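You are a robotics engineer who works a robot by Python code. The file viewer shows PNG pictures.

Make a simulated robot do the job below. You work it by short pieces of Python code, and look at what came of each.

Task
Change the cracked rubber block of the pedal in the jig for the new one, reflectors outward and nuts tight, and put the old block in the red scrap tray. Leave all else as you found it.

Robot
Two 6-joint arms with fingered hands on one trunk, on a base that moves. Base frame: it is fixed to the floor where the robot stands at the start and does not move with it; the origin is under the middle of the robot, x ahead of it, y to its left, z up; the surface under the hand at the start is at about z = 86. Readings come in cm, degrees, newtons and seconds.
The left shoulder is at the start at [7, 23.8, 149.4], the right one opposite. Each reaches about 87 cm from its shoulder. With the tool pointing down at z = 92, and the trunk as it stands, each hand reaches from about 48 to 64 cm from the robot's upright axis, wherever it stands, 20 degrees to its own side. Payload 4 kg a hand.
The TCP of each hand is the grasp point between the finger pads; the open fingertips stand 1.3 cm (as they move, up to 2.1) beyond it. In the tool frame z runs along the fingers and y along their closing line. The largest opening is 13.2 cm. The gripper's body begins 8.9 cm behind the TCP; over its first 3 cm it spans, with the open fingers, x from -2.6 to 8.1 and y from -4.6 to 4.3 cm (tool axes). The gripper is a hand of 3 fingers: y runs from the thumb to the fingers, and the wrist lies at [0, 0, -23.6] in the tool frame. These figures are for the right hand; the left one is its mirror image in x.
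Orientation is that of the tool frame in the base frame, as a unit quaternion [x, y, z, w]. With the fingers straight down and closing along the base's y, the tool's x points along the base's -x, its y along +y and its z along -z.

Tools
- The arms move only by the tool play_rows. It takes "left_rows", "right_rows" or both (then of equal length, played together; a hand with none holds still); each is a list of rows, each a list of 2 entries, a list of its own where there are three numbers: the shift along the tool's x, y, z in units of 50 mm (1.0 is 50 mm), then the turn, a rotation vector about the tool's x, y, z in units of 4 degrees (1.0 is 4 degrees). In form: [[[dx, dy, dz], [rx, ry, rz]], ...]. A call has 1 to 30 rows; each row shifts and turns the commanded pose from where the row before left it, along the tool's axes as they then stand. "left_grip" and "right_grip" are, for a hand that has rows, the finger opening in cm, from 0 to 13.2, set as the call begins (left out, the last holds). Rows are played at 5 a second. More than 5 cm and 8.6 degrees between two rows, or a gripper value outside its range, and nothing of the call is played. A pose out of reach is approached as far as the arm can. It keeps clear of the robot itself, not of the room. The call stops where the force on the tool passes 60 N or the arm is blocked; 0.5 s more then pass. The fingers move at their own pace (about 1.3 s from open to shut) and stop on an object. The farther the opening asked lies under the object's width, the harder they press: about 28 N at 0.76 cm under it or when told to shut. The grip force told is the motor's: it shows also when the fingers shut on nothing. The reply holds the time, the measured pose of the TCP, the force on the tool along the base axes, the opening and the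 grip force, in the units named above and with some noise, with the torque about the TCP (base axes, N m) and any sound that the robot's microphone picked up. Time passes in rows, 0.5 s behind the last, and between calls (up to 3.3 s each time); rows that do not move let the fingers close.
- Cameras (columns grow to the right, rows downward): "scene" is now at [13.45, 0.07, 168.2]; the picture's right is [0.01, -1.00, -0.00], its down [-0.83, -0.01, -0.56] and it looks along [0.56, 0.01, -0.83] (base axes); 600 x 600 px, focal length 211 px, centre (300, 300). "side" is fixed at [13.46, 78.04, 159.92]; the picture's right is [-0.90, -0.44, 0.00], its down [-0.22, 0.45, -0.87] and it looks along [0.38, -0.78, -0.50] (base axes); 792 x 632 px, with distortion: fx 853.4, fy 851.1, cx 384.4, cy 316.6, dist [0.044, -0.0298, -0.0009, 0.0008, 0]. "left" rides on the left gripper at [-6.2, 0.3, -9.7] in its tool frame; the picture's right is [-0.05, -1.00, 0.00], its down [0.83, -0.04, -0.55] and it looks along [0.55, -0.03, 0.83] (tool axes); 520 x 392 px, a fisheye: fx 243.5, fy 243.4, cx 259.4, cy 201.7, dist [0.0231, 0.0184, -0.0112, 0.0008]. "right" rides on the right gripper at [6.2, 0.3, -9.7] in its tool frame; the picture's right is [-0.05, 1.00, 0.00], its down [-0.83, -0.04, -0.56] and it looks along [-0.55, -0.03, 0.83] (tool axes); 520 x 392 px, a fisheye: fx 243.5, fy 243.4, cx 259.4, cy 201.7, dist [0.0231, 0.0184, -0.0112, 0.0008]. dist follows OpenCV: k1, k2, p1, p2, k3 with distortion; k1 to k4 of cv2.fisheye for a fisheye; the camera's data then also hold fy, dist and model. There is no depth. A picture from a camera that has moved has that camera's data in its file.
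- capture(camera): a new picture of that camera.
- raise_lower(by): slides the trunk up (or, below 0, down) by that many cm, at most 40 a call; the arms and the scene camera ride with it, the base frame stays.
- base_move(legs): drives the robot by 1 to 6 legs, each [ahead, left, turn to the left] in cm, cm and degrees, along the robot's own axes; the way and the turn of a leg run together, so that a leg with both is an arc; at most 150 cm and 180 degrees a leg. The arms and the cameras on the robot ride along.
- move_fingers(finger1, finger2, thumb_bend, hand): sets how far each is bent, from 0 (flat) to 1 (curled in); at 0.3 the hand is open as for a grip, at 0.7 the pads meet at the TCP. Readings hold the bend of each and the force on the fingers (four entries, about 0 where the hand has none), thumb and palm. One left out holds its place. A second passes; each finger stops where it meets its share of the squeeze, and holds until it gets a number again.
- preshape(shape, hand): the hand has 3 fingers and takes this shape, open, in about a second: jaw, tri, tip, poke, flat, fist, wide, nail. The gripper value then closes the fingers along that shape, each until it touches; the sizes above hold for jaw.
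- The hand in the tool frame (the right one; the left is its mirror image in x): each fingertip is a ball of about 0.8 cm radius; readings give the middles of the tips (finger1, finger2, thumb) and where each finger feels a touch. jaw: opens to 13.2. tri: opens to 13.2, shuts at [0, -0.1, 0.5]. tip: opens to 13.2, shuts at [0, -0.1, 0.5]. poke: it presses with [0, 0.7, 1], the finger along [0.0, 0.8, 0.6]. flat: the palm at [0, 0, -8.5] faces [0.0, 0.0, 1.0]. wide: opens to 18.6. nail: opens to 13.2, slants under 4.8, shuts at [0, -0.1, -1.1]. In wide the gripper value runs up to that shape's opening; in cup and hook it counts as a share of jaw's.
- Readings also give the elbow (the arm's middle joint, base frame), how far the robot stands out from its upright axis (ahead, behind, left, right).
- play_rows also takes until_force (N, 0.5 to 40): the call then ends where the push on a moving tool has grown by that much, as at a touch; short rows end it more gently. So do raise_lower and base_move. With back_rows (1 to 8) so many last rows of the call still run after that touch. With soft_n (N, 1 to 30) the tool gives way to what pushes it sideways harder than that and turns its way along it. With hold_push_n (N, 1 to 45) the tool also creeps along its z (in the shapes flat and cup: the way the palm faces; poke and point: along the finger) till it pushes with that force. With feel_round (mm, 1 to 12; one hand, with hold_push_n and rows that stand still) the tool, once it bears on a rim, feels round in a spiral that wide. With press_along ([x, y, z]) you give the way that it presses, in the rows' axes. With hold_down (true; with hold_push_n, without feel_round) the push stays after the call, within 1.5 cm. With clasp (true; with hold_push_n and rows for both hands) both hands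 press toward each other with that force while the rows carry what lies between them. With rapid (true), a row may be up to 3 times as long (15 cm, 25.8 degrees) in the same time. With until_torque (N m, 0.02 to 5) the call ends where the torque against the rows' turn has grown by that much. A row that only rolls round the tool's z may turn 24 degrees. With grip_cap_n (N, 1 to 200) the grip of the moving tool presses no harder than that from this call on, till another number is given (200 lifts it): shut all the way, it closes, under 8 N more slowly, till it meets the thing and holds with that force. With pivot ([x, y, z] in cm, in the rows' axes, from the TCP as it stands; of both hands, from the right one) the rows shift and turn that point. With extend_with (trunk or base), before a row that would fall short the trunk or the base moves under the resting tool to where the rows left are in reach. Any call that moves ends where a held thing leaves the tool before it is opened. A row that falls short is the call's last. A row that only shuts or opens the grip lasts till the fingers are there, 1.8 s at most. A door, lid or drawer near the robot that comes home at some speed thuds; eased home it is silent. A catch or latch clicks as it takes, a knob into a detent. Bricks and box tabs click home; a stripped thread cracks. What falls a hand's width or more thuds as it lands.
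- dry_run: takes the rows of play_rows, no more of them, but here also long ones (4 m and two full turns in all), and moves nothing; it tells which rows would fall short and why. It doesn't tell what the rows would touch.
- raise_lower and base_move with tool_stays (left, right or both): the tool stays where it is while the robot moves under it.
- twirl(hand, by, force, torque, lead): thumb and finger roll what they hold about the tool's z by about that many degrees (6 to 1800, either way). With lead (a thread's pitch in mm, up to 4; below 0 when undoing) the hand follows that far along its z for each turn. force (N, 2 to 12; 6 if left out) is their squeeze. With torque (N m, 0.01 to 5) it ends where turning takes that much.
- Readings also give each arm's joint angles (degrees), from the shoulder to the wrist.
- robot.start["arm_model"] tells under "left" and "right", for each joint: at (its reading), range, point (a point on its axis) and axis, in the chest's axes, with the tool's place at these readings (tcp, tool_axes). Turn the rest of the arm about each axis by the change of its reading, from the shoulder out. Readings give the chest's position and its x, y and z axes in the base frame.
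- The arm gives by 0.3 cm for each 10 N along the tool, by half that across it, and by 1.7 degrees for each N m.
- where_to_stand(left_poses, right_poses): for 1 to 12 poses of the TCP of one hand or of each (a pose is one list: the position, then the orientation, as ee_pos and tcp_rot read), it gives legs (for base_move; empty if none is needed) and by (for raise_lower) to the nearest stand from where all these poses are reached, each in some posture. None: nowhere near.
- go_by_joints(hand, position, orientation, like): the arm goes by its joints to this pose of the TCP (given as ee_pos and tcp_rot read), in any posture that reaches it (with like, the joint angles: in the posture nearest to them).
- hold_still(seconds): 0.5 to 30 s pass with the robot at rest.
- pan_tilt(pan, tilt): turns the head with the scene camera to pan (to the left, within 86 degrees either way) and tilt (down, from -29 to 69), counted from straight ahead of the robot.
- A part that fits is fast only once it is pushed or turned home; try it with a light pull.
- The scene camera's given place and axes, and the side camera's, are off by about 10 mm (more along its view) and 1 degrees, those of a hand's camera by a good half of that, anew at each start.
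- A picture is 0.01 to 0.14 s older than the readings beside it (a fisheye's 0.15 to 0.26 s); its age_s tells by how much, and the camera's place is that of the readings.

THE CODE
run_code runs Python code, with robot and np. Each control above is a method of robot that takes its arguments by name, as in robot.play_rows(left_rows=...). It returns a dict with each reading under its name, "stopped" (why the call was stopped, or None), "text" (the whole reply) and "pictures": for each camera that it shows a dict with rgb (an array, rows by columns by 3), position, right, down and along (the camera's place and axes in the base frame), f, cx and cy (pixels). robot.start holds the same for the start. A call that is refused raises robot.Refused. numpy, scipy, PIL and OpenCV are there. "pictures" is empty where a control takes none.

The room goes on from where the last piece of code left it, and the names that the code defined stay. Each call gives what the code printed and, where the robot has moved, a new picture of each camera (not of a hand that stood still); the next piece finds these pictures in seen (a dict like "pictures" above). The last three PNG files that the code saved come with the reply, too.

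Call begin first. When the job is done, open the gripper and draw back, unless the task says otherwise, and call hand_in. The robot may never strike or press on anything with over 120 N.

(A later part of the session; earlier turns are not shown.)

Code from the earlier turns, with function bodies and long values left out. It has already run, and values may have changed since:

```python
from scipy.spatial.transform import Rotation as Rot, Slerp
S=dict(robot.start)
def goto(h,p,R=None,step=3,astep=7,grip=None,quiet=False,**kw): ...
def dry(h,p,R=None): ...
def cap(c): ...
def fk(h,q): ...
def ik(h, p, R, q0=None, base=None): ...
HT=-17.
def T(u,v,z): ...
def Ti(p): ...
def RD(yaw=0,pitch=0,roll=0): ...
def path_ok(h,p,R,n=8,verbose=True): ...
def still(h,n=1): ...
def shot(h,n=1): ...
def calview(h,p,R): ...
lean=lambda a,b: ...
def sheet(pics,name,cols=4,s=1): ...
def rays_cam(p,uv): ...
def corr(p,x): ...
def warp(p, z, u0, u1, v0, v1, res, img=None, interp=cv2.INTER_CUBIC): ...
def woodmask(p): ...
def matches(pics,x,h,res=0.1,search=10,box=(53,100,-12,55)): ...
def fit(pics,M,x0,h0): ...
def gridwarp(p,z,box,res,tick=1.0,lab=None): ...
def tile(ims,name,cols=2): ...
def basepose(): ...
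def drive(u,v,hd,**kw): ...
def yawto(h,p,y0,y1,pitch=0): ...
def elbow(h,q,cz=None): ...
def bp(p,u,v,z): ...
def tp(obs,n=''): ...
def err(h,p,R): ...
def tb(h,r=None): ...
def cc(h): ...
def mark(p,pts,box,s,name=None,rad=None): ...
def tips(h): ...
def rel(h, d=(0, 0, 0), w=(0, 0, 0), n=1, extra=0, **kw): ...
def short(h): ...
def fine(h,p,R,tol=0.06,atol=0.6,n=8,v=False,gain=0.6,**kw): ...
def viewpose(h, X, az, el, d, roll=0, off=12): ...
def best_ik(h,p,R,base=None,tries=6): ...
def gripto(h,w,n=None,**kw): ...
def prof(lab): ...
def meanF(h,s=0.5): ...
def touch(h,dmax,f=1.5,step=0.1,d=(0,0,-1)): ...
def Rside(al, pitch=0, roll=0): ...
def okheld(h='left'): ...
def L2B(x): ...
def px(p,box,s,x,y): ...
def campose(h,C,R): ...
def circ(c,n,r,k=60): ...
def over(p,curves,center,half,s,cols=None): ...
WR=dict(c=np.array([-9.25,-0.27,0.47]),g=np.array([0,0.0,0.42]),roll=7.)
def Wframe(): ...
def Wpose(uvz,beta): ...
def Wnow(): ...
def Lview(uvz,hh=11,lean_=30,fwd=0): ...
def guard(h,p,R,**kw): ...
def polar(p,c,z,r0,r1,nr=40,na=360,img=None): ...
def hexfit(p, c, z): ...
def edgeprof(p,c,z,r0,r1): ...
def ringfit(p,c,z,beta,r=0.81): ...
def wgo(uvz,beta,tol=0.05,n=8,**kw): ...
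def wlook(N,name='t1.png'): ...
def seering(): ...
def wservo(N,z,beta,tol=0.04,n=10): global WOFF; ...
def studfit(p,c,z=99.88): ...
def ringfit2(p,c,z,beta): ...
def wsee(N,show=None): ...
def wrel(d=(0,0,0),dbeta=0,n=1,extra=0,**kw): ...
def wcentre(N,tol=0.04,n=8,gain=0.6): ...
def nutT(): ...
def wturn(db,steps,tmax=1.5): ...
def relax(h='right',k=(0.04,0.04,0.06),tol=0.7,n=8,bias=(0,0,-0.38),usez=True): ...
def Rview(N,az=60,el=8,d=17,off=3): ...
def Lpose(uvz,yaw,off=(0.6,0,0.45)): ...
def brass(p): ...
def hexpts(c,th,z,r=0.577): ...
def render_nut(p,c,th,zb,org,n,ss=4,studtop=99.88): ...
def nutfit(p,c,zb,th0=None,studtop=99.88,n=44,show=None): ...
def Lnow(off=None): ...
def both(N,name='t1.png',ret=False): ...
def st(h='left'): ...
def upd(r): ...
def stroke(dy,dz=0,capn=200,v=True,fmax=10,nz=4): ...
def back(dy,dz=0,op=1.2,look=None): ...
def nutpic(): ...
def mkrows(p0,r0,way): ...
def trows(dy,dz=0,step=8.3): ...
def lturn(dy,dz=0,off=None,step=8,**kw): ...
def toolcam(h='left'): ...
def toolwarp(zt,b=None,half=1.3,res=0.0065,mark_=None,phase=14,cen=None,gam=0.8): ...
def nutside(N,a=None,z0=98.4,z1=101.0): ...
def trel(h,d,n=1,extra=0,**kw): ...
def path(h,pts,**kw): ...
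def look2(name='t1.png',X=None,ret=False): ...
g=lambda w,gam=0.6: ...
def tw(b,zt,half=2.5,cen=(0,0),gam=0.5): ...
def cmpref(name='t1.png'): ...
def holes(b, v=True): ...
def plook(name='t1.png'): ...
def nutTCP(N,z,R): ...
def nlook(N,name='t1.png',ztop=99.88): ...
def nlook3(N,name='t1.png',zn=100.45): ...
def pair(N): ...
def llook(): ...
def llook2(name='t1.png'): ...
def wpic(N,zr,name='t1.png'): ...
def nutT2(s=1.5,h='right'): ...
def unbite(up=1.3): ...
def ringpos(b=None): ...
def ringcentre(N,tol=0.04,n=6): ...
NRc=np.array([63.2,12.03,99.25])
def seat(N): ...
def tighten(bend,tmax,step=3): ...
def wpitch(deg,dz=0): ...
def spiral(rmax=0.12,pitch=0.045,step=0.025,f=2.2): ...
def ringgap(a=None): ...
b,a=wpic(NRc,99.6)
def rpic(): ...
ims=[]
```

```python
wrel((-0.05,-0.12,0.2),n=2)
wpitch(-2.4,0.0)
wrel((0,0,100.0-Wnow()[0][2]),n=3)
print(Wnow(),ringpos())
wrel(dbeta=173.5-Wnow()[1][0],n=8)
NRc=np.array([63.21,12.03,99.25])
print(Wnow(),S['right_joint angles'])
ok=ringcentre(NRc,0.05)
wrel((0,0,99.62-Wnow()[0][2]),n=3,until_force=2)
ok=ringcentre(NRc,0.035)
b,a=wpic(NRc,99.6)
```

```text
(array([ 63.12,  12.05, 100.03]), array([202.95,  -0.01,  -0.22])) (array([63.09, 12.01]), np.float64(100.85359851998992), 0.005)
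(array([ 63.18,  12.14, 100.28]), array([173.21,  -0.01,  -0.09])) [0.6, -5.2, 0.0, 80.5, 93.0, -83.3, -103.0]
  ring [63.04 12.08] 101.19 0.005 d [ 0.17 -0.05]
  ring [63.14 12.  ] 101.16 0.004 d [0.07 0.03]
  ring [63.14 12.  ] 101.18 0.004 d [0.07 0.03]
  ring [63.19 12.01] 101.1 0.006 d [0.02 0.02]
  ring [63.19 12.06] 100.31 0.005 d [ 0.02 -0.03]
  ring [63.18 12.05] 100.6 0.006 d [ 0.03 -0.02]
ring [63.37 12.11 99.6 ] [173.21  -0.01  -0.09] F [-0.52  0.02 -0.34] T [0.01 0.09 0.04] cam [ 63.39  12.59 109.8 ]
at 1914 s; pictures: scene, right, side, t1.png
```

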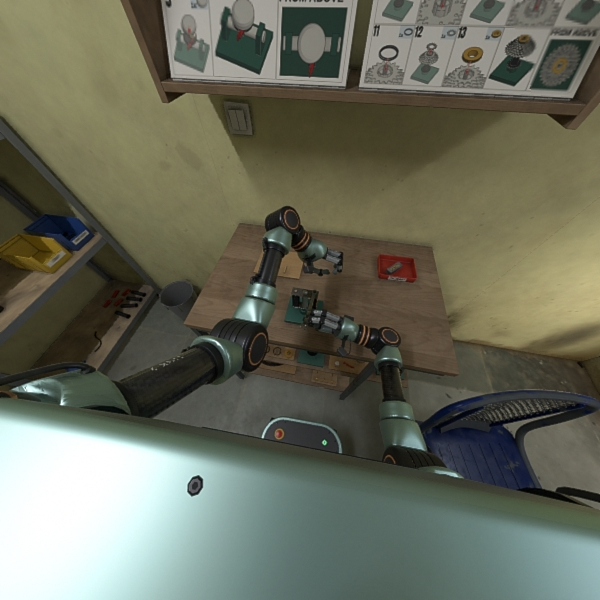

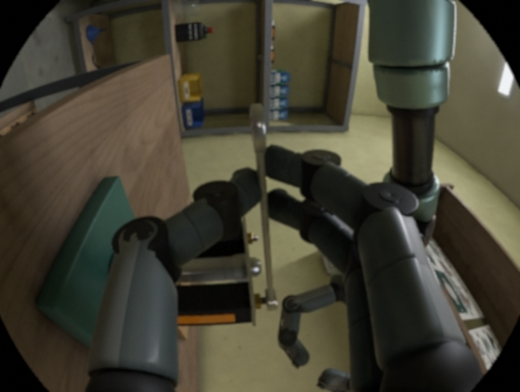

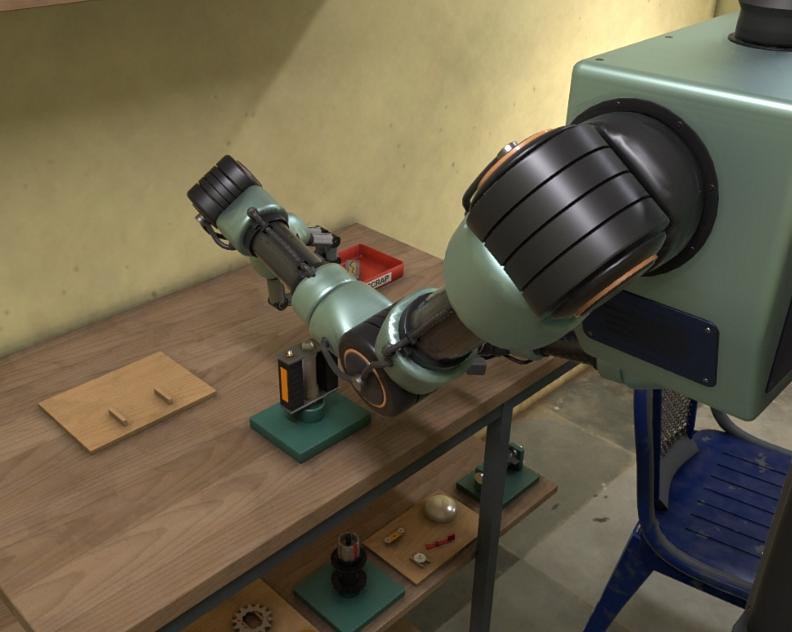

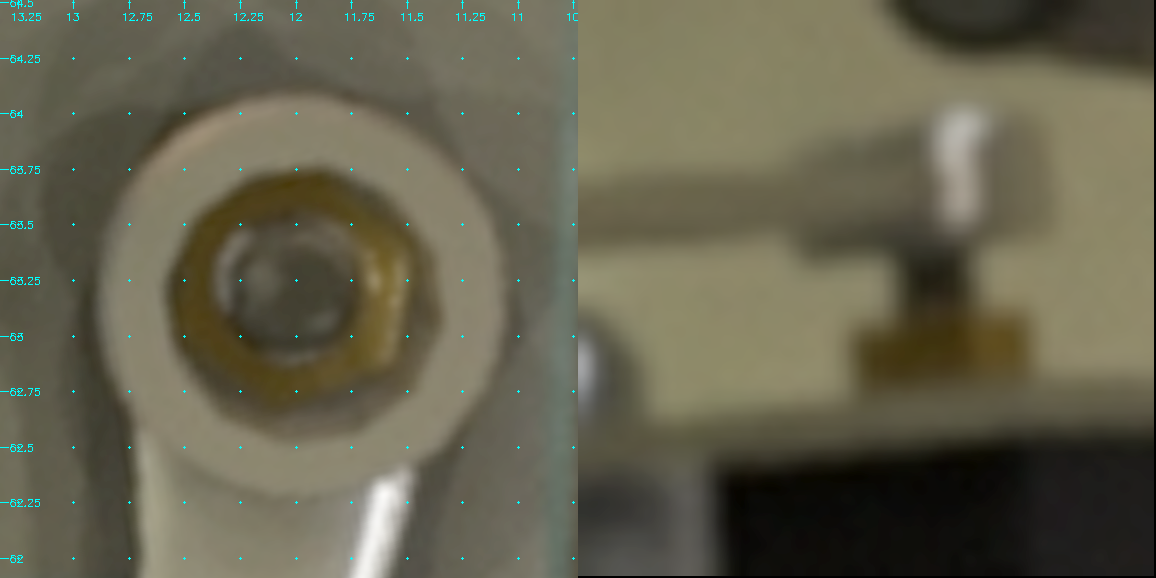

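```python
WR['c']=np.array([-9.25,0.1,0.5])
print(Wnow())
c,e=Wnow();p,R=Wpose(c,173.2)
r=goto('right',p,R,step=0.3,astep=1.5,quiet=True,until_force=3);print(Wnow())
ok=ringcentre(NRc,0.04)
wrel((0,0,99.95-Wnow()[0][2]),n=2,until_force=2)
ok=ringcentre(NRc,0.03)
for k in range(3):
    wrel((0,0,-0.18),n=2,until_force=2)
    cen,zt,res=ringpos();print(cen,round(zt,2),Ti(S['right_mean force']),Wnow()[0])
b,a=wpic(NRc,99.6)
```

```text
(array([ 63.32,  12.08, 100.2 ]), array([172.94,   3.7 ,  -0.1 ]))
(array([ 63.16,  12.09, 100.17]), array([173.33,   0.14,   0.23]))
  ring [63.13 12.03] 100.61 0.001 d [ 0.08 -0.  ]
  ring [63.25 12.1 ] 100.64 0.001 d [-0.04 -0.07]
  ring [63.23 12.04] 100.64 0.004 d [-0.02 -0.01]
  ring [63.24 12.  ] 100.51 0.007 d [-0.03  0.03]
  ring [63.25 12.06] 100.53 0.005 d [-0.04 -0.03]
  ring [63.25 12.06] 100.53 0.005 d [-0.04 -0.03]
  ring [63.24 12.05] 100.53 0.004 d [-0.03 -0.02]
  ring [63.16 12.  ] 100.42 0.003 d [0.05 0.03]
  ring [63.15 12.04] 100.5 0.006 d [ 0.06 -0.01]
[63.26 11.98] 100.29 [-0.28 -0.16 -0.33] [63.39 11.96 99.83]
[63.23 12.01] 100.16 [-0.27 -0.18 -0.28] [63.16 12.   99.7 ]
[63.21 12.02] 99.9 [-0.22 -0.2  -0.13] [63.28 12.01 99.56]
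ring [63.28 12.   99.57] [173.23   0.2    0.13] F [ 0.08 -0.03  0.35] T [0.   0.02 0.03] cam [ 63.38  12.58 109.8 ]
at 1928 s; pictures: scene, right, side, t1.png
```

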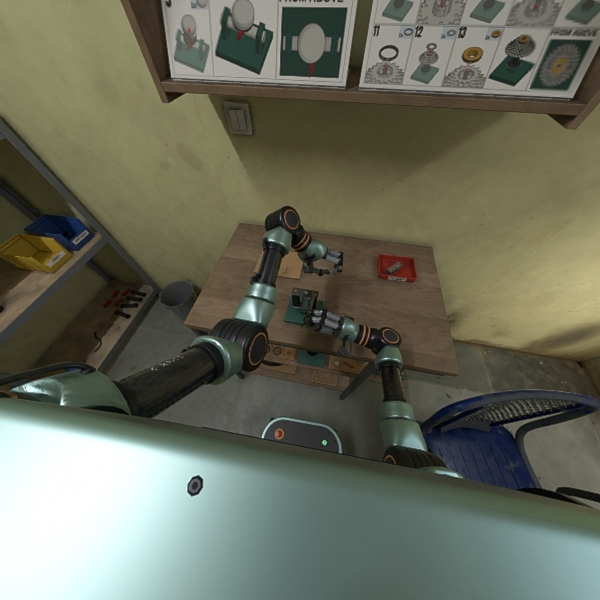

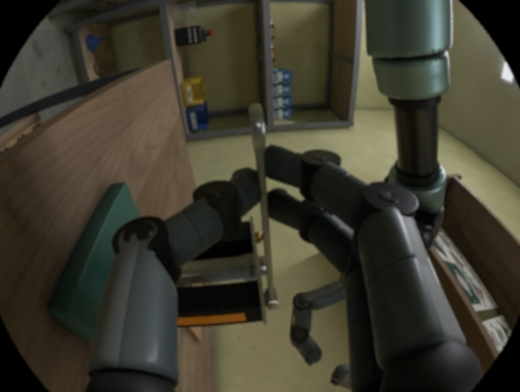

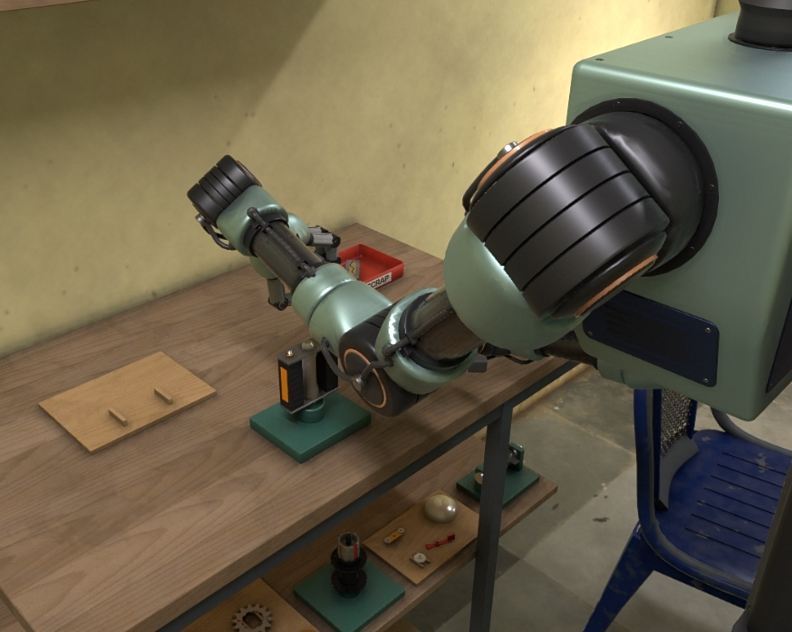

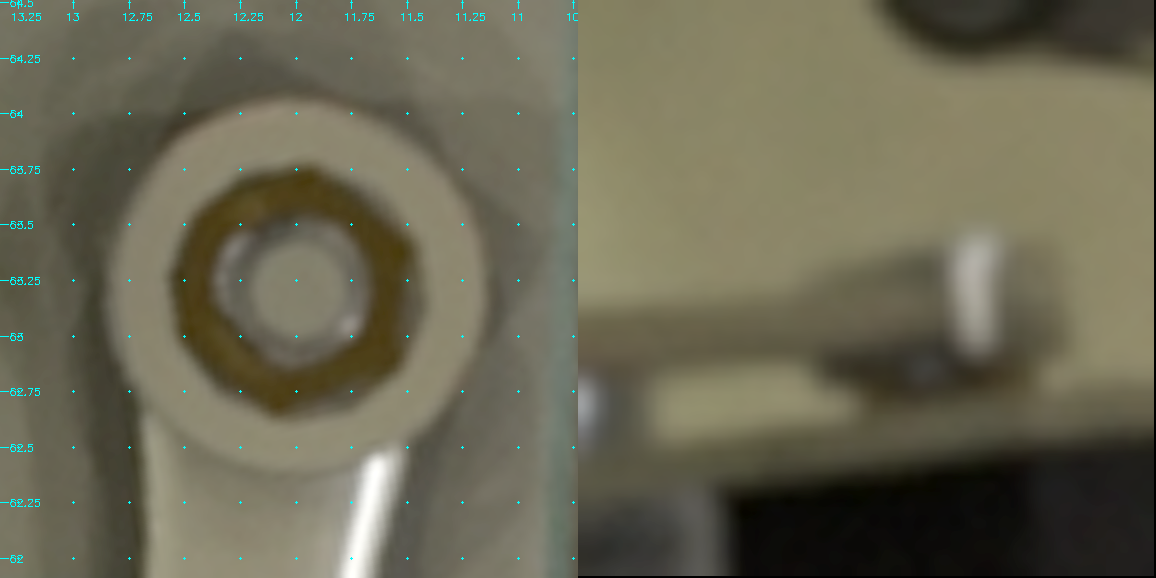

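```python
import inspect
print(WR)
print(st('right')); print(st('left')); print(basepose())
```

```text
{'c': array([-9.25,  0.1 ,  0.5 ]), 'g': array([0.  , 0.  , 0.42]), 'roll': 7.0}
   yaw -7.2 z 99.49 w 0.05 g 28.3 ff [12.7 12.3 25.3] F [ 0.16  0.15 -0.4 ] Tz 0.03 touch [[1.13, 0.04, 0.45], [-1.23, 0.15, 0.39], [0.01, -0.35, 0.33]]
None
   yaw 179.7 z 103.08 w 1.46 g 0.0 ff [0.1 0.1 0. ] F [-0.18  0.57 -0.2 ] Tz 0.0 touch None
None
(np.float64(9.80926164217289), np.float64(9.848273251458636), -0.1999999999999993)
at 1928 s; pictures: none, as the robot has not moved
```

```python
b,a=wpic(NRc,99.6,'t2.png')
o=tighten(163.5,0.7)
print(S['right_joints'] if 'right_joints' in S else [k for k in S if 'joint' in k])
b,a=wpic(NRc,99.6)
```

```text
ring [63.28 12.   99.57] [173.23   0.2    0.13] F [-0.22  0.14 -0.37] T [-0.04  0.01 -0.04] cam [ 63.38  12.58 109.8 ]
  beta 170.7 T 0.022 F [ 0.31 -0.39 -0.62] Tq [ 0.02  0.01 -0.01] z 99.42 []
  beta 167.5 T 0.018 F [ 1.02 -0.26 -0.52] Tq [-0.01 -0.    0.01] z 99.35 []
  beta 164.5 T 0.135 F [-1.78 -1.09 -0.43] Tq [-0.01  0.02  0.  ] z 99.44 []
  beta 163.3 T 0.255 F [-1.4  -2.37  0.19] Tq [-0.03  0.01  0.01] z 99.38 []
['left_joint angles', 'right_joint angles', "left joints allow a turn about the tool's z of", "right joints allow a turn about the tool's z of"]
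ring [63.26 11.73 99.4 ] [163.19  -0.18   0.38] F [-1.58 -1.99  0.49] T [-0.   -0.03  0.07] cam [ 63.36  12.56 109.82]
at 1934 s; pictures: scene, right, side, t2.png, t1.png
```

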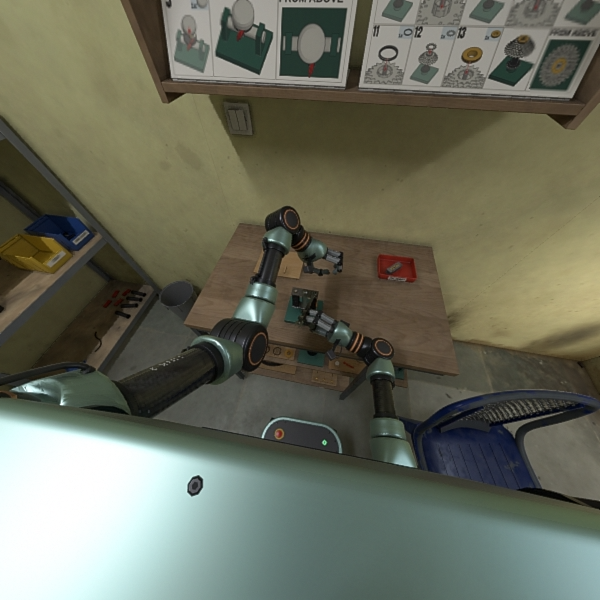

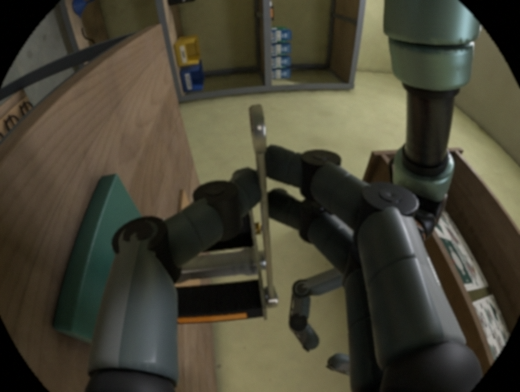

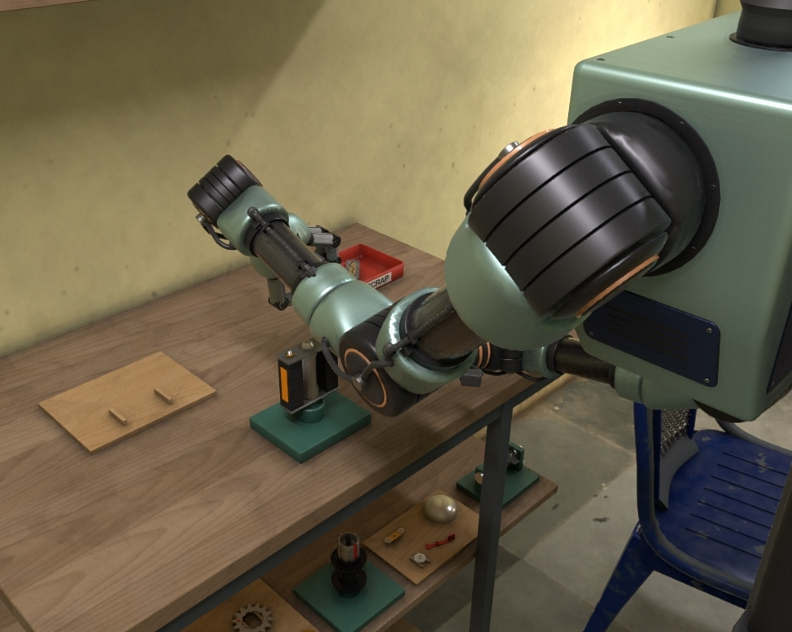

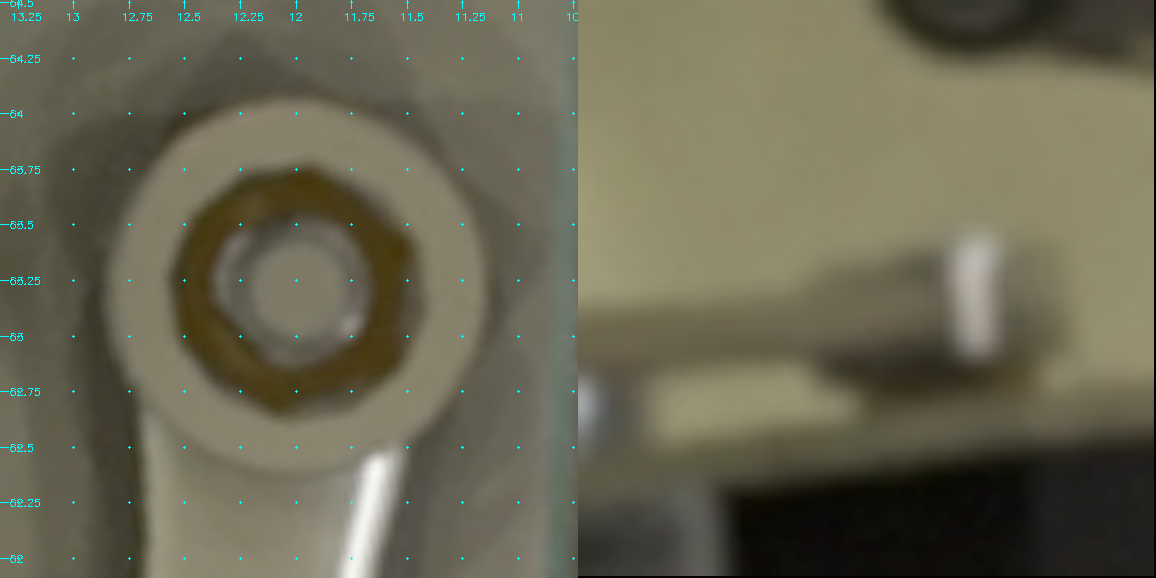

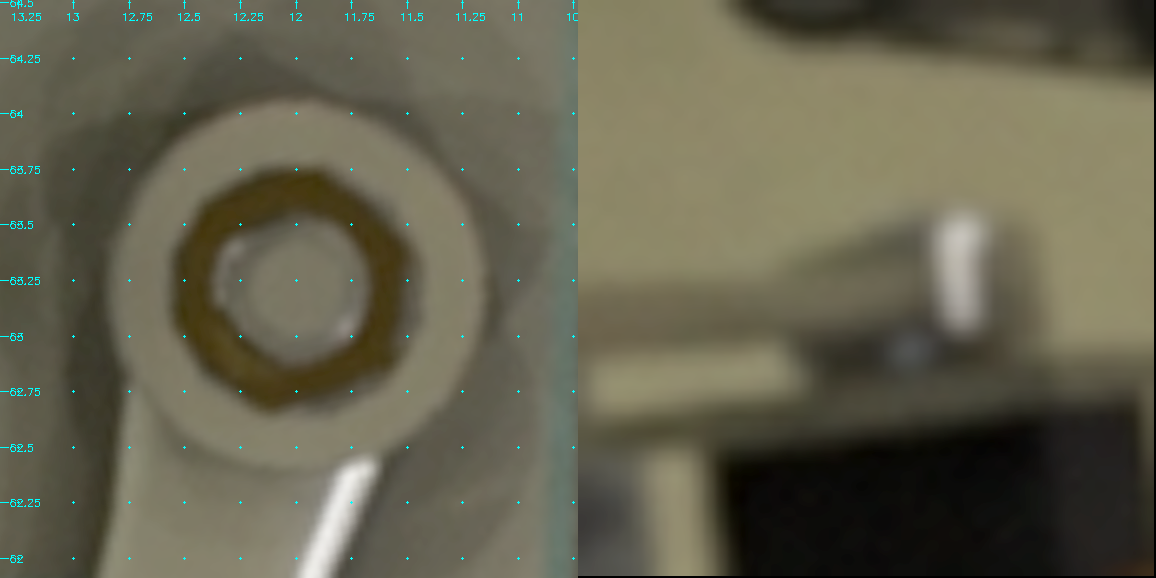

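```python
wrel(dbeta=5,n=2);relax(usez=False,tol=0.6,n=4);print(Wnow())
print(HT)
q=np.array(S['right_joint angles']);print(q,S['chest position'],S['right_elbow'] if 'right_elbow' in S else None)
for bu,bv,hd in [(9.8,9.85,0),(8,15,0),(7,20,0),(5,20,0),(10,20,0),(7,24,0)]:
    x,y,_=T(bu,bv,0);row=[]
    q0=q.copy()
    for be in (168,160,150,140,130,120):
        p,R=Wpose((63.25,12.0,99.5),be)
        r=ik('right',p,R,q0,base=(x,y,HT+hd,137.0));row.append((be,r));q0=r[0]
    print(bu,bv)
    for be,r in row:print('   ',be,np.round(r[0]),np.round(r[1:],2) if np.isscalar(r[1]) else r[1:])
```

```text
relax F [-1.83  0.44  0.  ]
  relax F [ 1.76 -0.78  0.  ]
  relax F [ 0.69 -0.29  0.  ]
  relax F [0.05 0.18 0.  ]
(array([63.33, 12.01, 99.47]), array([168.25,  -0.1 ,   0.16]))
-17.0
[  -2.4   -6.7    0.    82.2   92.5  -78.4 -101.3] [12.53, 6.46, 137.16] [14.53, -15.16, 105.3]
9.8 9.85
    168 [  -2.   -6.    0.   81.   93.  -78. -101.] [0.]
    160 [  -7.  -10.    0.   86.   91.  -71. -103.] [0.]
    150 [ -12.  -16.    0.   89.   89.  -62. -108.] [0.]
    140 [ -16.  -23.    0.   90.   88.  -54. -115.] [0.]
    130 [ -14.  -23.    0.   84.   98.  -51. -126.] [2.61]
    120 [ -11.  -23.    0.   76.  110.  -48. -139.] [5.04]
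8 15
    168 [   2.    1.    0.   78.  100.  -79. -101.] [0.]
    160 [  -4.   -2.    0.   84.   99.  -71. -102.] [0.]
    150 [  -9.   -8.    0.   88.   96.  -62. -105.] [0.]
    140 [ -13.  -14.    0.   91.   94.  -53. -111.] [0.]
    130 [ -16.  -21.    0.   91.   95.  -45. -119.] [0.]
    120 [ -14.  -23.    0.   85.  106.  -42. -132.] [1.97]
7 20
    168 [   4.    8.    0.   75.  107.  -81. -102.] [0.]
    160 [  -2.    5.    0.   81.  106.  -72. -102.] [0.]
    150 [  -7.    0.    0.   87.  104.  -62. -104.] [0.]
    140 [ -12.   -6.    0.   91.  102.  -52. -108.] [0.]
    130 [ -15.  -13.    0.   92.  101.  -44. -115.] [0.]
    120 [ -16.  -20.    0.   91.  104.  -37. -126.] [0.]
5 20
    168 [   8.    7.    0.   70.  106.  -82. -102.] [0.]
    160 [   2.    5.    0.   77.  106.  -72. -103.] [0.]
    150 [  -4.    0.    0.   84.  104.  -62. -104.] [0.]
    140 [  -8.   -6.    0.   88.  102.  -52. -108.] [0.]
    130 [ -11.  -12.    0.   89.  101.  -43. -114.] [0.]
    120 [ -13.  -20.    0.   88.  105.  -36. -125.] [0.]
10 20
    168 [  -2.    8.    0.   81.  107.  -80. -101.] [0.]
    160 [  -7.    5.    0.   87.  106.  -72. -102.] [0.]
    150 [ -13.    0.    0.   92.  104.  -62. -105.] [0.]
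    140 [ -17.   -6.    0.   95.  102.  -53. -109.] [0.]
    130 [ -20.  -14.    0.   96.  101.  -46. -116.] [0.]
    120 [ -22.  -22.    0.   95.  104.  -39. -127.] [0.]
7 24
    168 [   4.   13.    0.   73.  112.  -83. -103.] [0.]
    160 [  -1.   11.    0.   80.  112.  -73. -103.] [0.]
    150 [  -7.    7.    0.   87.  110.  -62. -105.] [0.]
    140 [ -12.    1.    0.   91.  108.  -52. -108.] [0.]
    130 [ -15.   -6.    0.   94.  106.  -44. -113.] [0.]
    120 [ -16.  -14.    0.   94.  108.  -36. -122.] [0.]
at 1939 s; pictures: scene, right, side
```

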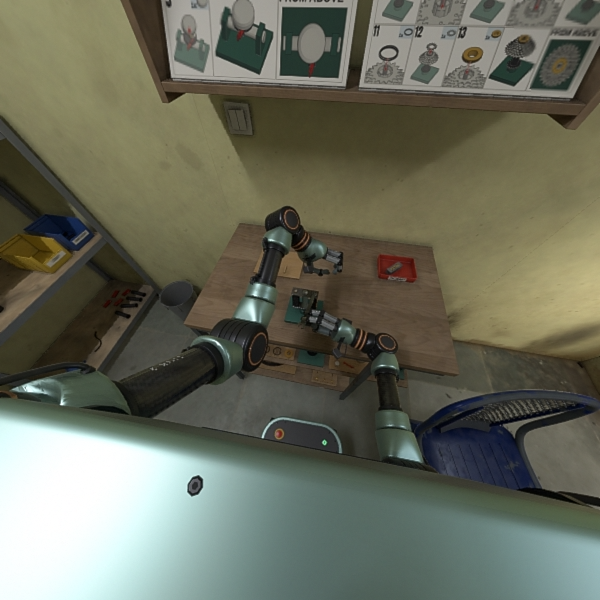

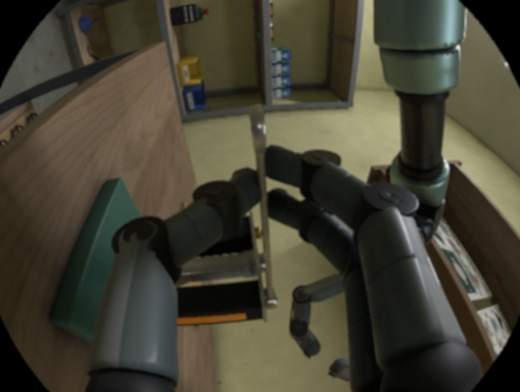

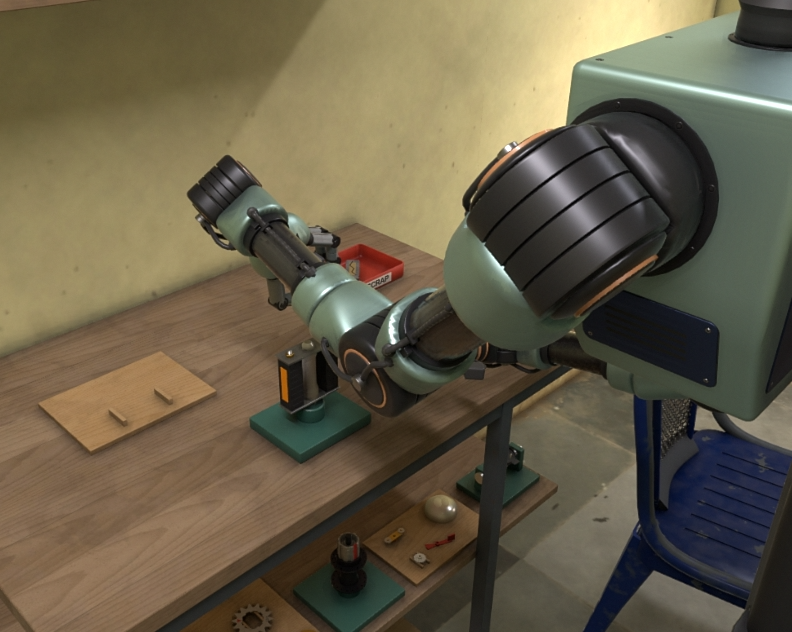

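```python
def bshift(du,dv,uf=6):
    u0,v0,h0=basepose();d=Rot.from_euler('z',-h0,degrees=True).apply([du,dv,0])
    r=upd(robot.base_move(legs=[[float(d[0]),float(d[1]),0]],tool_stays='right',until_force=uf))
    print('base',np.round(basepose(),2),r['stopped'],'ring',Wnow(),'F',Ti(S['right_contact_force']),'q',S['right_joint angles'])
    return r
r=bshift(0,3);print(r['text'][:400]);relax(usez=False,tol=0.6,n=4)
```

```text
base [ 9.95 12.64 -0.3 ] None ring (array([63.26, 11.79, 99.4 ]), array([168.25,  -0.1 ,   0.16])) F [-1.67  0.33 -0.6 ] q [-2.5, -2.3, 0.0, 82.7, 96.8, -79.0, -100.8]
time_s: 1940.8
left_ee_pos: [70.04, -11.3, 103.1]
left_tcp_rot: [0.926, -0.156, -0.009, 0.343]
left_contact_force: [-0.7, 0.4, -0.4]
left_wrist_torque: [0.02, 0.01, 0.0]
left_width: 1.46
left_grip_force: 0.1
left_shape: nail
left_bend: [0.71, 0.71, 0.55]
left_finger forces: [0.0, 0.1, 0.0, 0.1, 0.1, 0.1]
left_fingertips: [[-1.26, 1.59, -1.06], [1.16, 1.57, -1.08], [0.01, -1.67, -1.22]]
left_joint 
  relax F [-1.62  0.45  0.  ]
  relax F [-1.    0.19  0.  ]
  relax F [ 2.1  -0.26  0.  ]
  relax F [0.95 0.03 0.  ]
at 1945 s; pictures: scene, left, side
```

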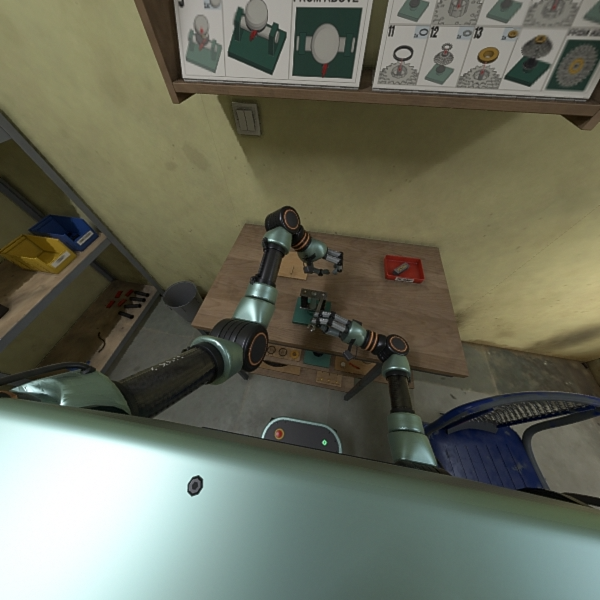

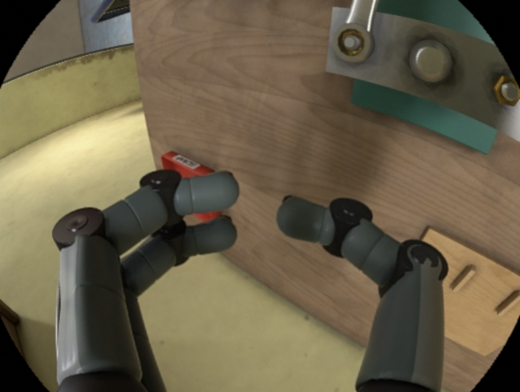

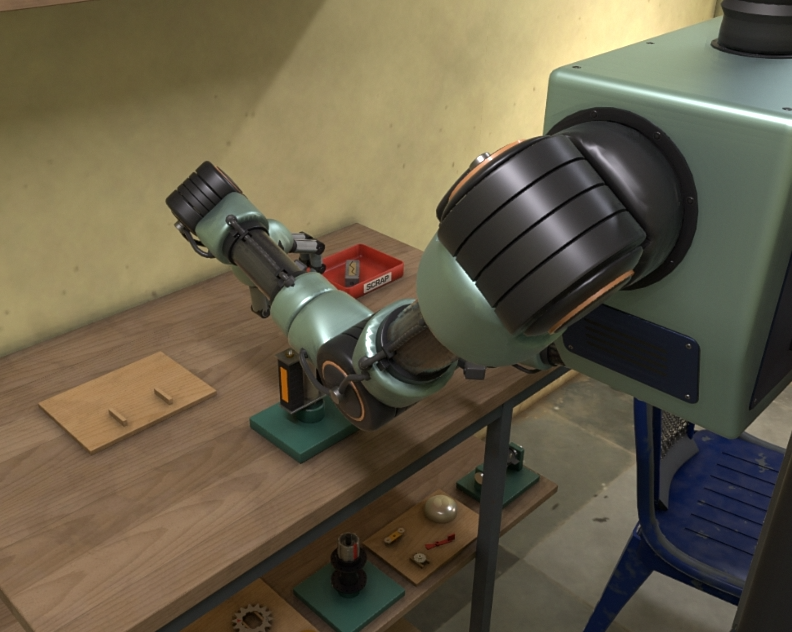

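```python
r=bshift(0,3.4);relax(usez=False,tol=1.0,n=3,k=(0.025,0.025,0.04))
upd(robot.hold_still(seconds=.6));b=cc('left');print(Ti(b['position']))
for i in range(2):
    b=cc('left');print(hexfit(b,(63.35,18.2),99.48))
w=g(gridwarp(b,99.48,(62,64.7,10.5,19.7),0.01,0.5),.6);tile([w],'t1.png',1)
```

```text
base [ 9.73 16.06 -0.1 ] None ring (array([63.2 , 11.69, 99.5 ]), array([168.17,  -0.03,   0.14])) F [-1.97  0.97 -0.1 ] q [-2.4, 2.7, 0.0, 82.5, 101.7, -79.6, -100.8]
  relax F [-1.47  1.1   0.  ]
  relax F [1.06 0.56 0.  ]
  relax F [1.02 0.13 0.  ]
[ 63.35  18.7  109.73]
(array([63.41, 18.17]), np.float64(-20.2), np.float64(0.018), np.float64(0.625))
(array([63.41, 18.17]), np.float64(-19.7), np.float64(0.017), np.float64(0.626))
at 1951 s; pictures: scene, left, side, t1.png
```

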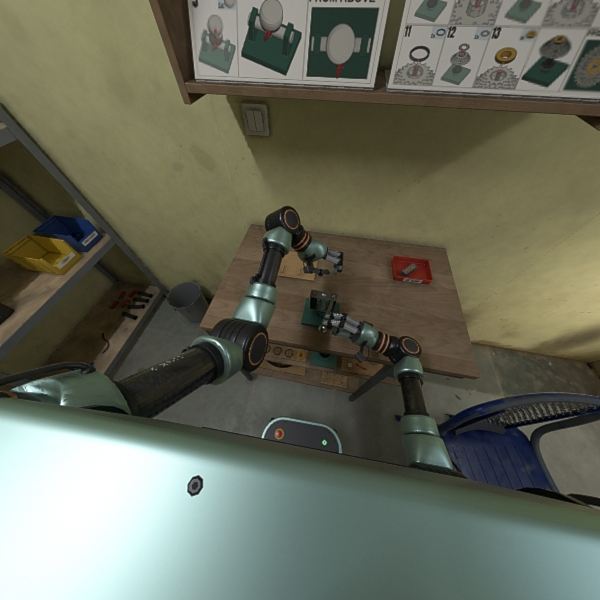

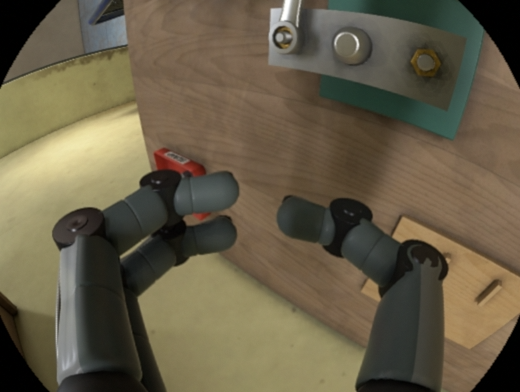

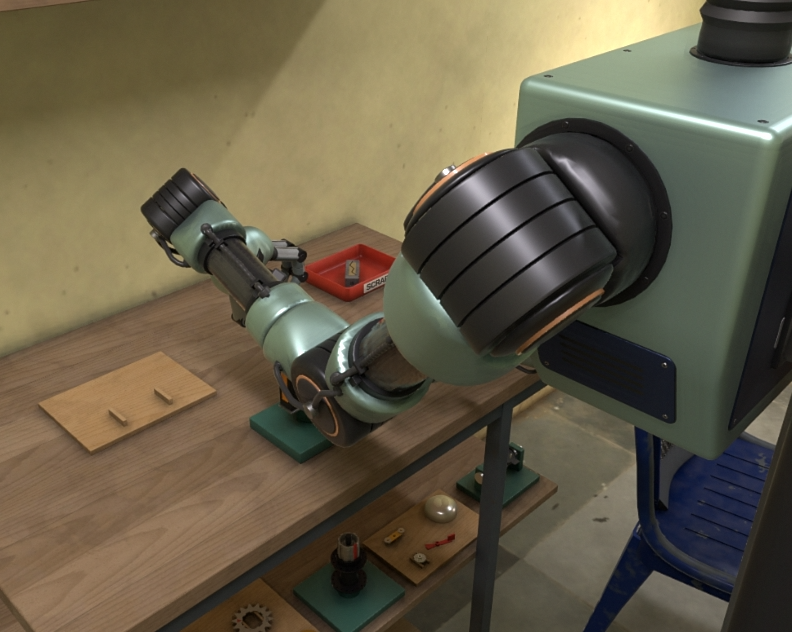

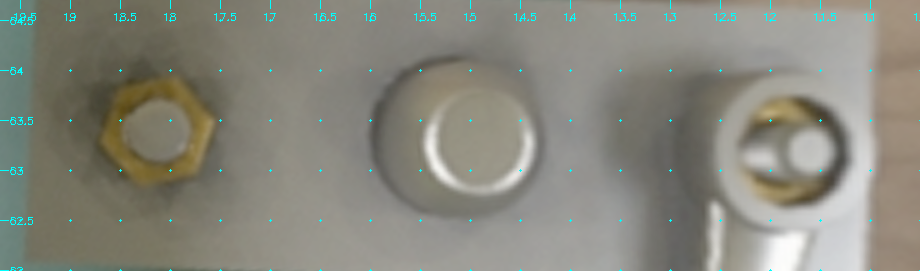

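```python
o=tighten(150,0.7);print(S['right_joint angles'])
b=cc('left');a=cc('right')
w=g(gridwarp(b,99.48,(62,64.7,10.5,19.7),0.01,0.5),.6);tile([w,g(np.ascontiguousarray(np.rot90(over(a,[],T(63.25,12.0,99.6),24,12))),.8)],'t1.png',1)
```

```text
beta 165.2 T 0.0 F [-0.9   0.74 -0.45] Tq [-0.01  0.02  0.05] z 99.38 []
  beta 162.1 T 0.254 F [-2.09 -1.27 -0.39] Tq [0.   0.02 0.09] z 99.38 []
  beta 159.1 T 0.23 F [-0.03 -1.92 -0.82] Tq [-0.03  0.    0.06] z 99.48 []
  beta 156.1 T 0.235 F [-0.1  -2.34  0.17] Tq [-0.    0.01  0.03] z 99.49 []
  beta 153.1 T 0.262 F [-1.43 -1.39  0.16] Tq [-0.    0.01  0.09] z 99.43 []
  beta 150.1 T 0.263 F [-2.2  -1.21 -0.15] Tq [-0.    0.01  0.07] z 99.5 []
[-13.2, -6.1, 0.0, 92.9, 97.1, -62.1, -104.6]
at 1959 s; pictures: scene, right, side, t1.png
```

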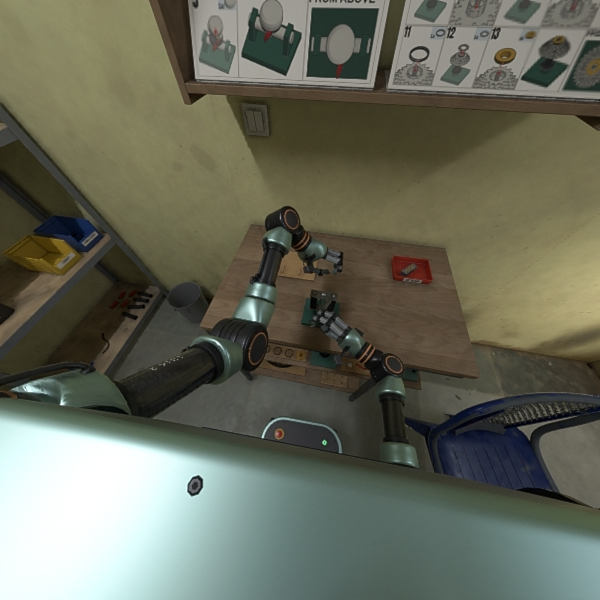

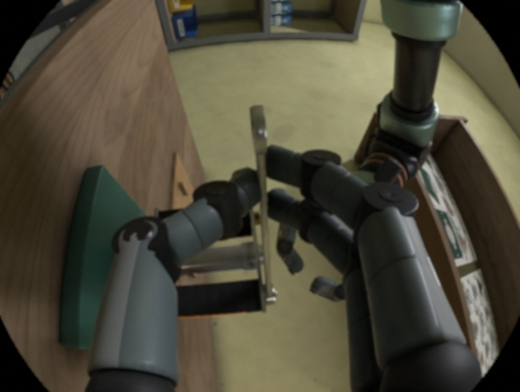

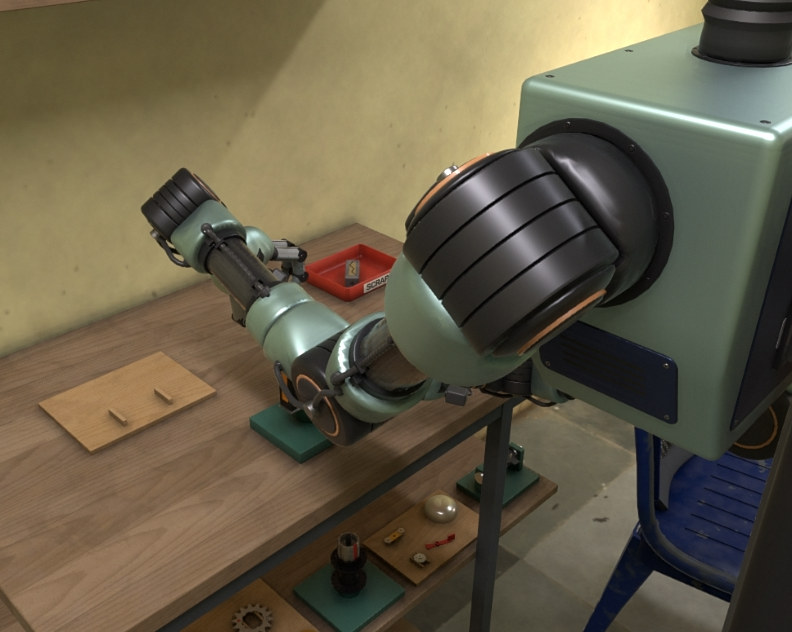

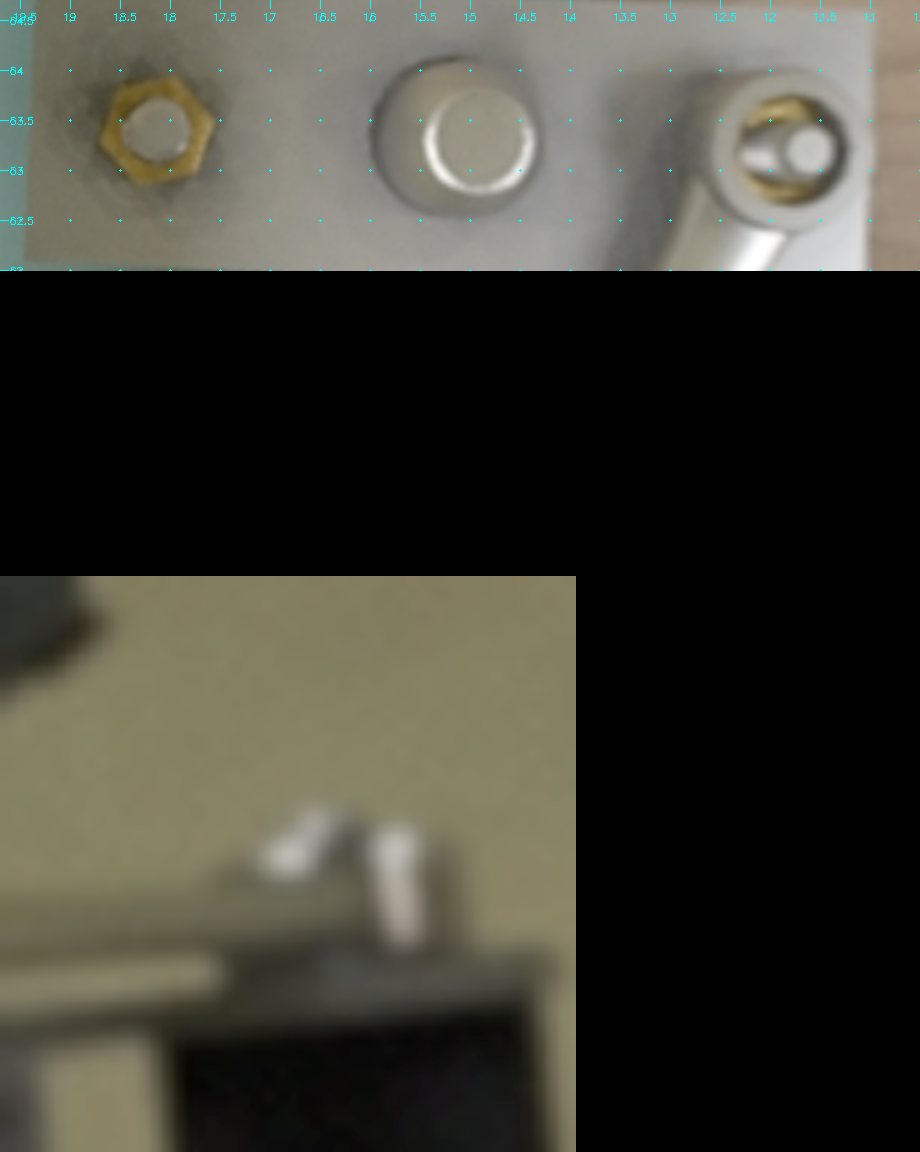

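```python
wrel(dbeta=4.5,n=2);relax(usez=False,tol=1.0,n=3,k=(0.025,0.025,0.04))
for d in ((-1,4),(-1,4),(-1,4)):
    r=bshift(*d);relax(usez=False,tol=1.0,n=3,k=(0.025,0.025,0.04))
    if r['stopped']:break
print(S['left_joint angles'],short('left'))
```

```text
relax F [-0.33  0.35  0.  ]
base [ 8.55 19.81 -0.1 ] None ring (array([63.12, 11.75, 99.57]), array([154.5 ,   0.09,   0.43])) F [-0.63  0.02  0.  ] q [-9.0, 3.1, 0.0, 89.3, 105.0, -66.0, -103.3]
  relax F [-1.12  1.    0.  ]
  relax F [-1.36  0.92  0.  ]
  relax F [-0.86  0.89  0.  ]
base [ 7.55 23.98  0.  ] None ring (array([63.15, 11.73, 99.46]), array([154.4 ,  -0.08,   0.23])) F [-0.16 -0.15 -0.4 ] q [-7.2, 9.0, 0.0, 86.9, 111.2, -66.6, -103.8]
  relax F [0.67 0.21 0.  ]
base [ 6.95 28.13  0.1 ] None ring (array([63.15, 11.77, 99.63]), array([154.4 ,  -0.08,   0.23])) F [-0.14 -0.57 -0.6 ] q [-5.2, 14.7, 0.0, 83.4, 117.1, -68.1, -104.9]
  relax F [0.16 0.11 0.  ]
[36.7, -14.6, 0.0, 71.3, 27.3, -97.2, -78.0] [ 67.23  25.08 103.06 179.75  -5.17  39.76]
at 1970 s; pictures: scene, right, left, side
```

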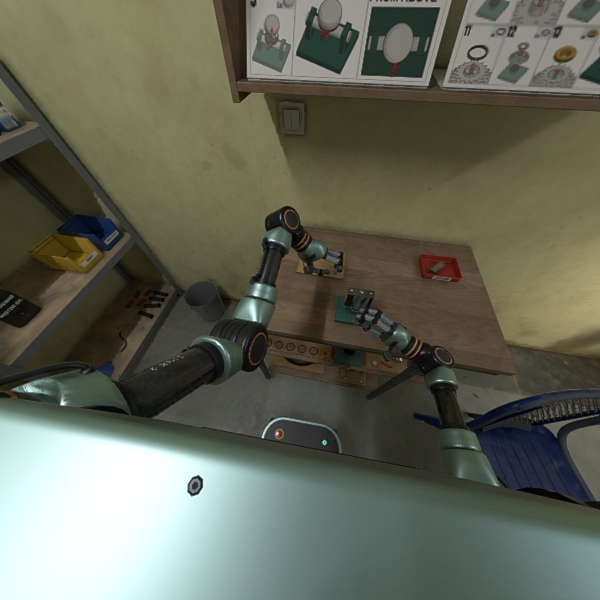

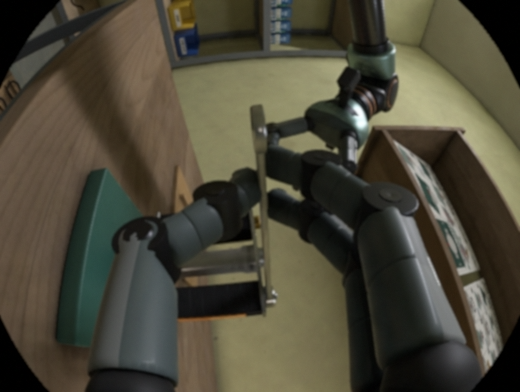

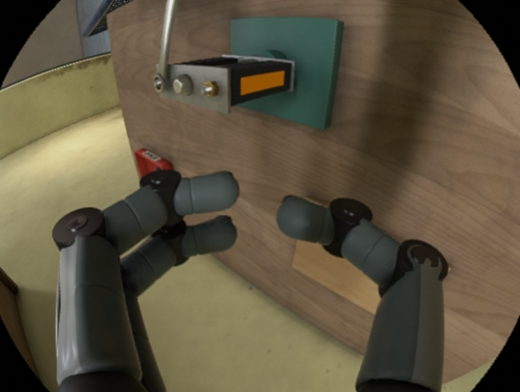

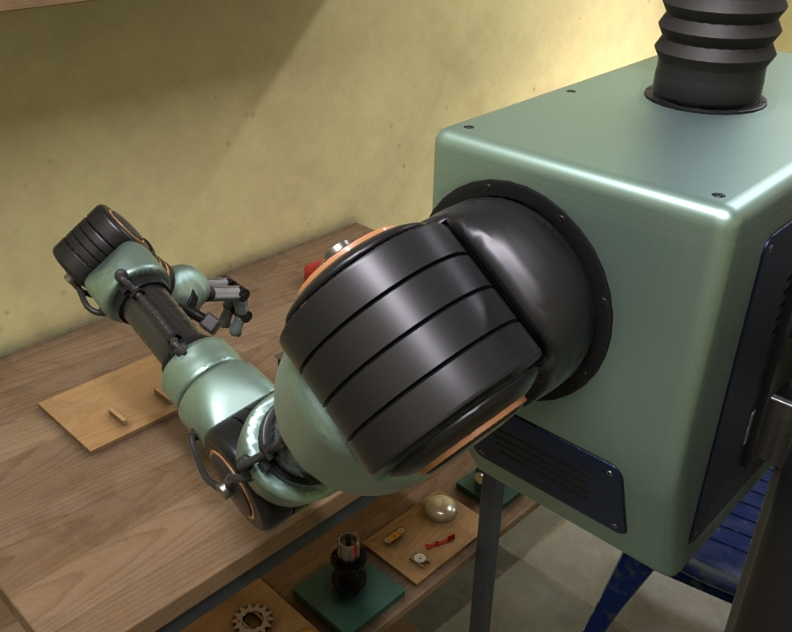

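```python
o=tighten(123,0.7);print(S['right_joint angles'])
b=cc('left');a=cc('right')
tile([g(over(b,[],T(63.3,14,99.6),60,6),.7),g(np.ascontiguousarray(np.rot90(over(a,[],T(63.25,12.0,99.6),40,9))),.8)],'t1.png',2)
```

```text
beta 151.8 T 0.211 F [-1.8  -1.07 -0.02] Tq [-0.03 -0.01  0.05] z 99.49 []
  beta 148.5 T 0.406 F [-3.96 -1.1  -0.1 ] Tq [-0.05 -0.03  0.14] z 99.36 []
  beta 145.5 T 0.305 F [-1.27 -2.32 -0.39] Tq [-0.01  0.01  0.06] z 99.56 []
  beta 142.7 T 0.264 F [-1.66 -1.66  0.17] Tq [-0.03 -0.01  0.05] z 99.36 []
  beta 139.4 T 0.307 F [-2.86 -1.16  0.12] Tq [-0.02  0.03  0.06] z 99.47 []
  beta 136.6 T 0.332 F [-1.95 -1.78 -0.32] Tq [-0.01  0.01  0.09] z 99.4 []
  beta 133.5 T 0.331 F [-2.58 -1.58  0.04] Tq [-0.    0.01  0.06] z 99.49 []
  beta 130.5 T 0.226 F [-1.43 -1.25 -0.46] Tq [-0.06  0.03  0.05] z 99.58 []
  beta 127.4 T 0.34 F [-3.55 -0.64 -0.64] Tq [-0.03 -0.01  0.05] z 99.38 []
  beta 124.4 T 0.345 F [-2.43 -2.26  0.27] Tq [-0.08  0.01  0.04] z 99.4 []
  beta 123.1 T 0.328 F [-1.36 -3.26  0.02] Tq [-0.04 -0.02  0.05] z 99.53 []
[-17.0, -4.6, 0.0, 96.1, 111.7, -37.4, -116.9]
at 1986 s; pictures: scene, right, side, t1.png
```

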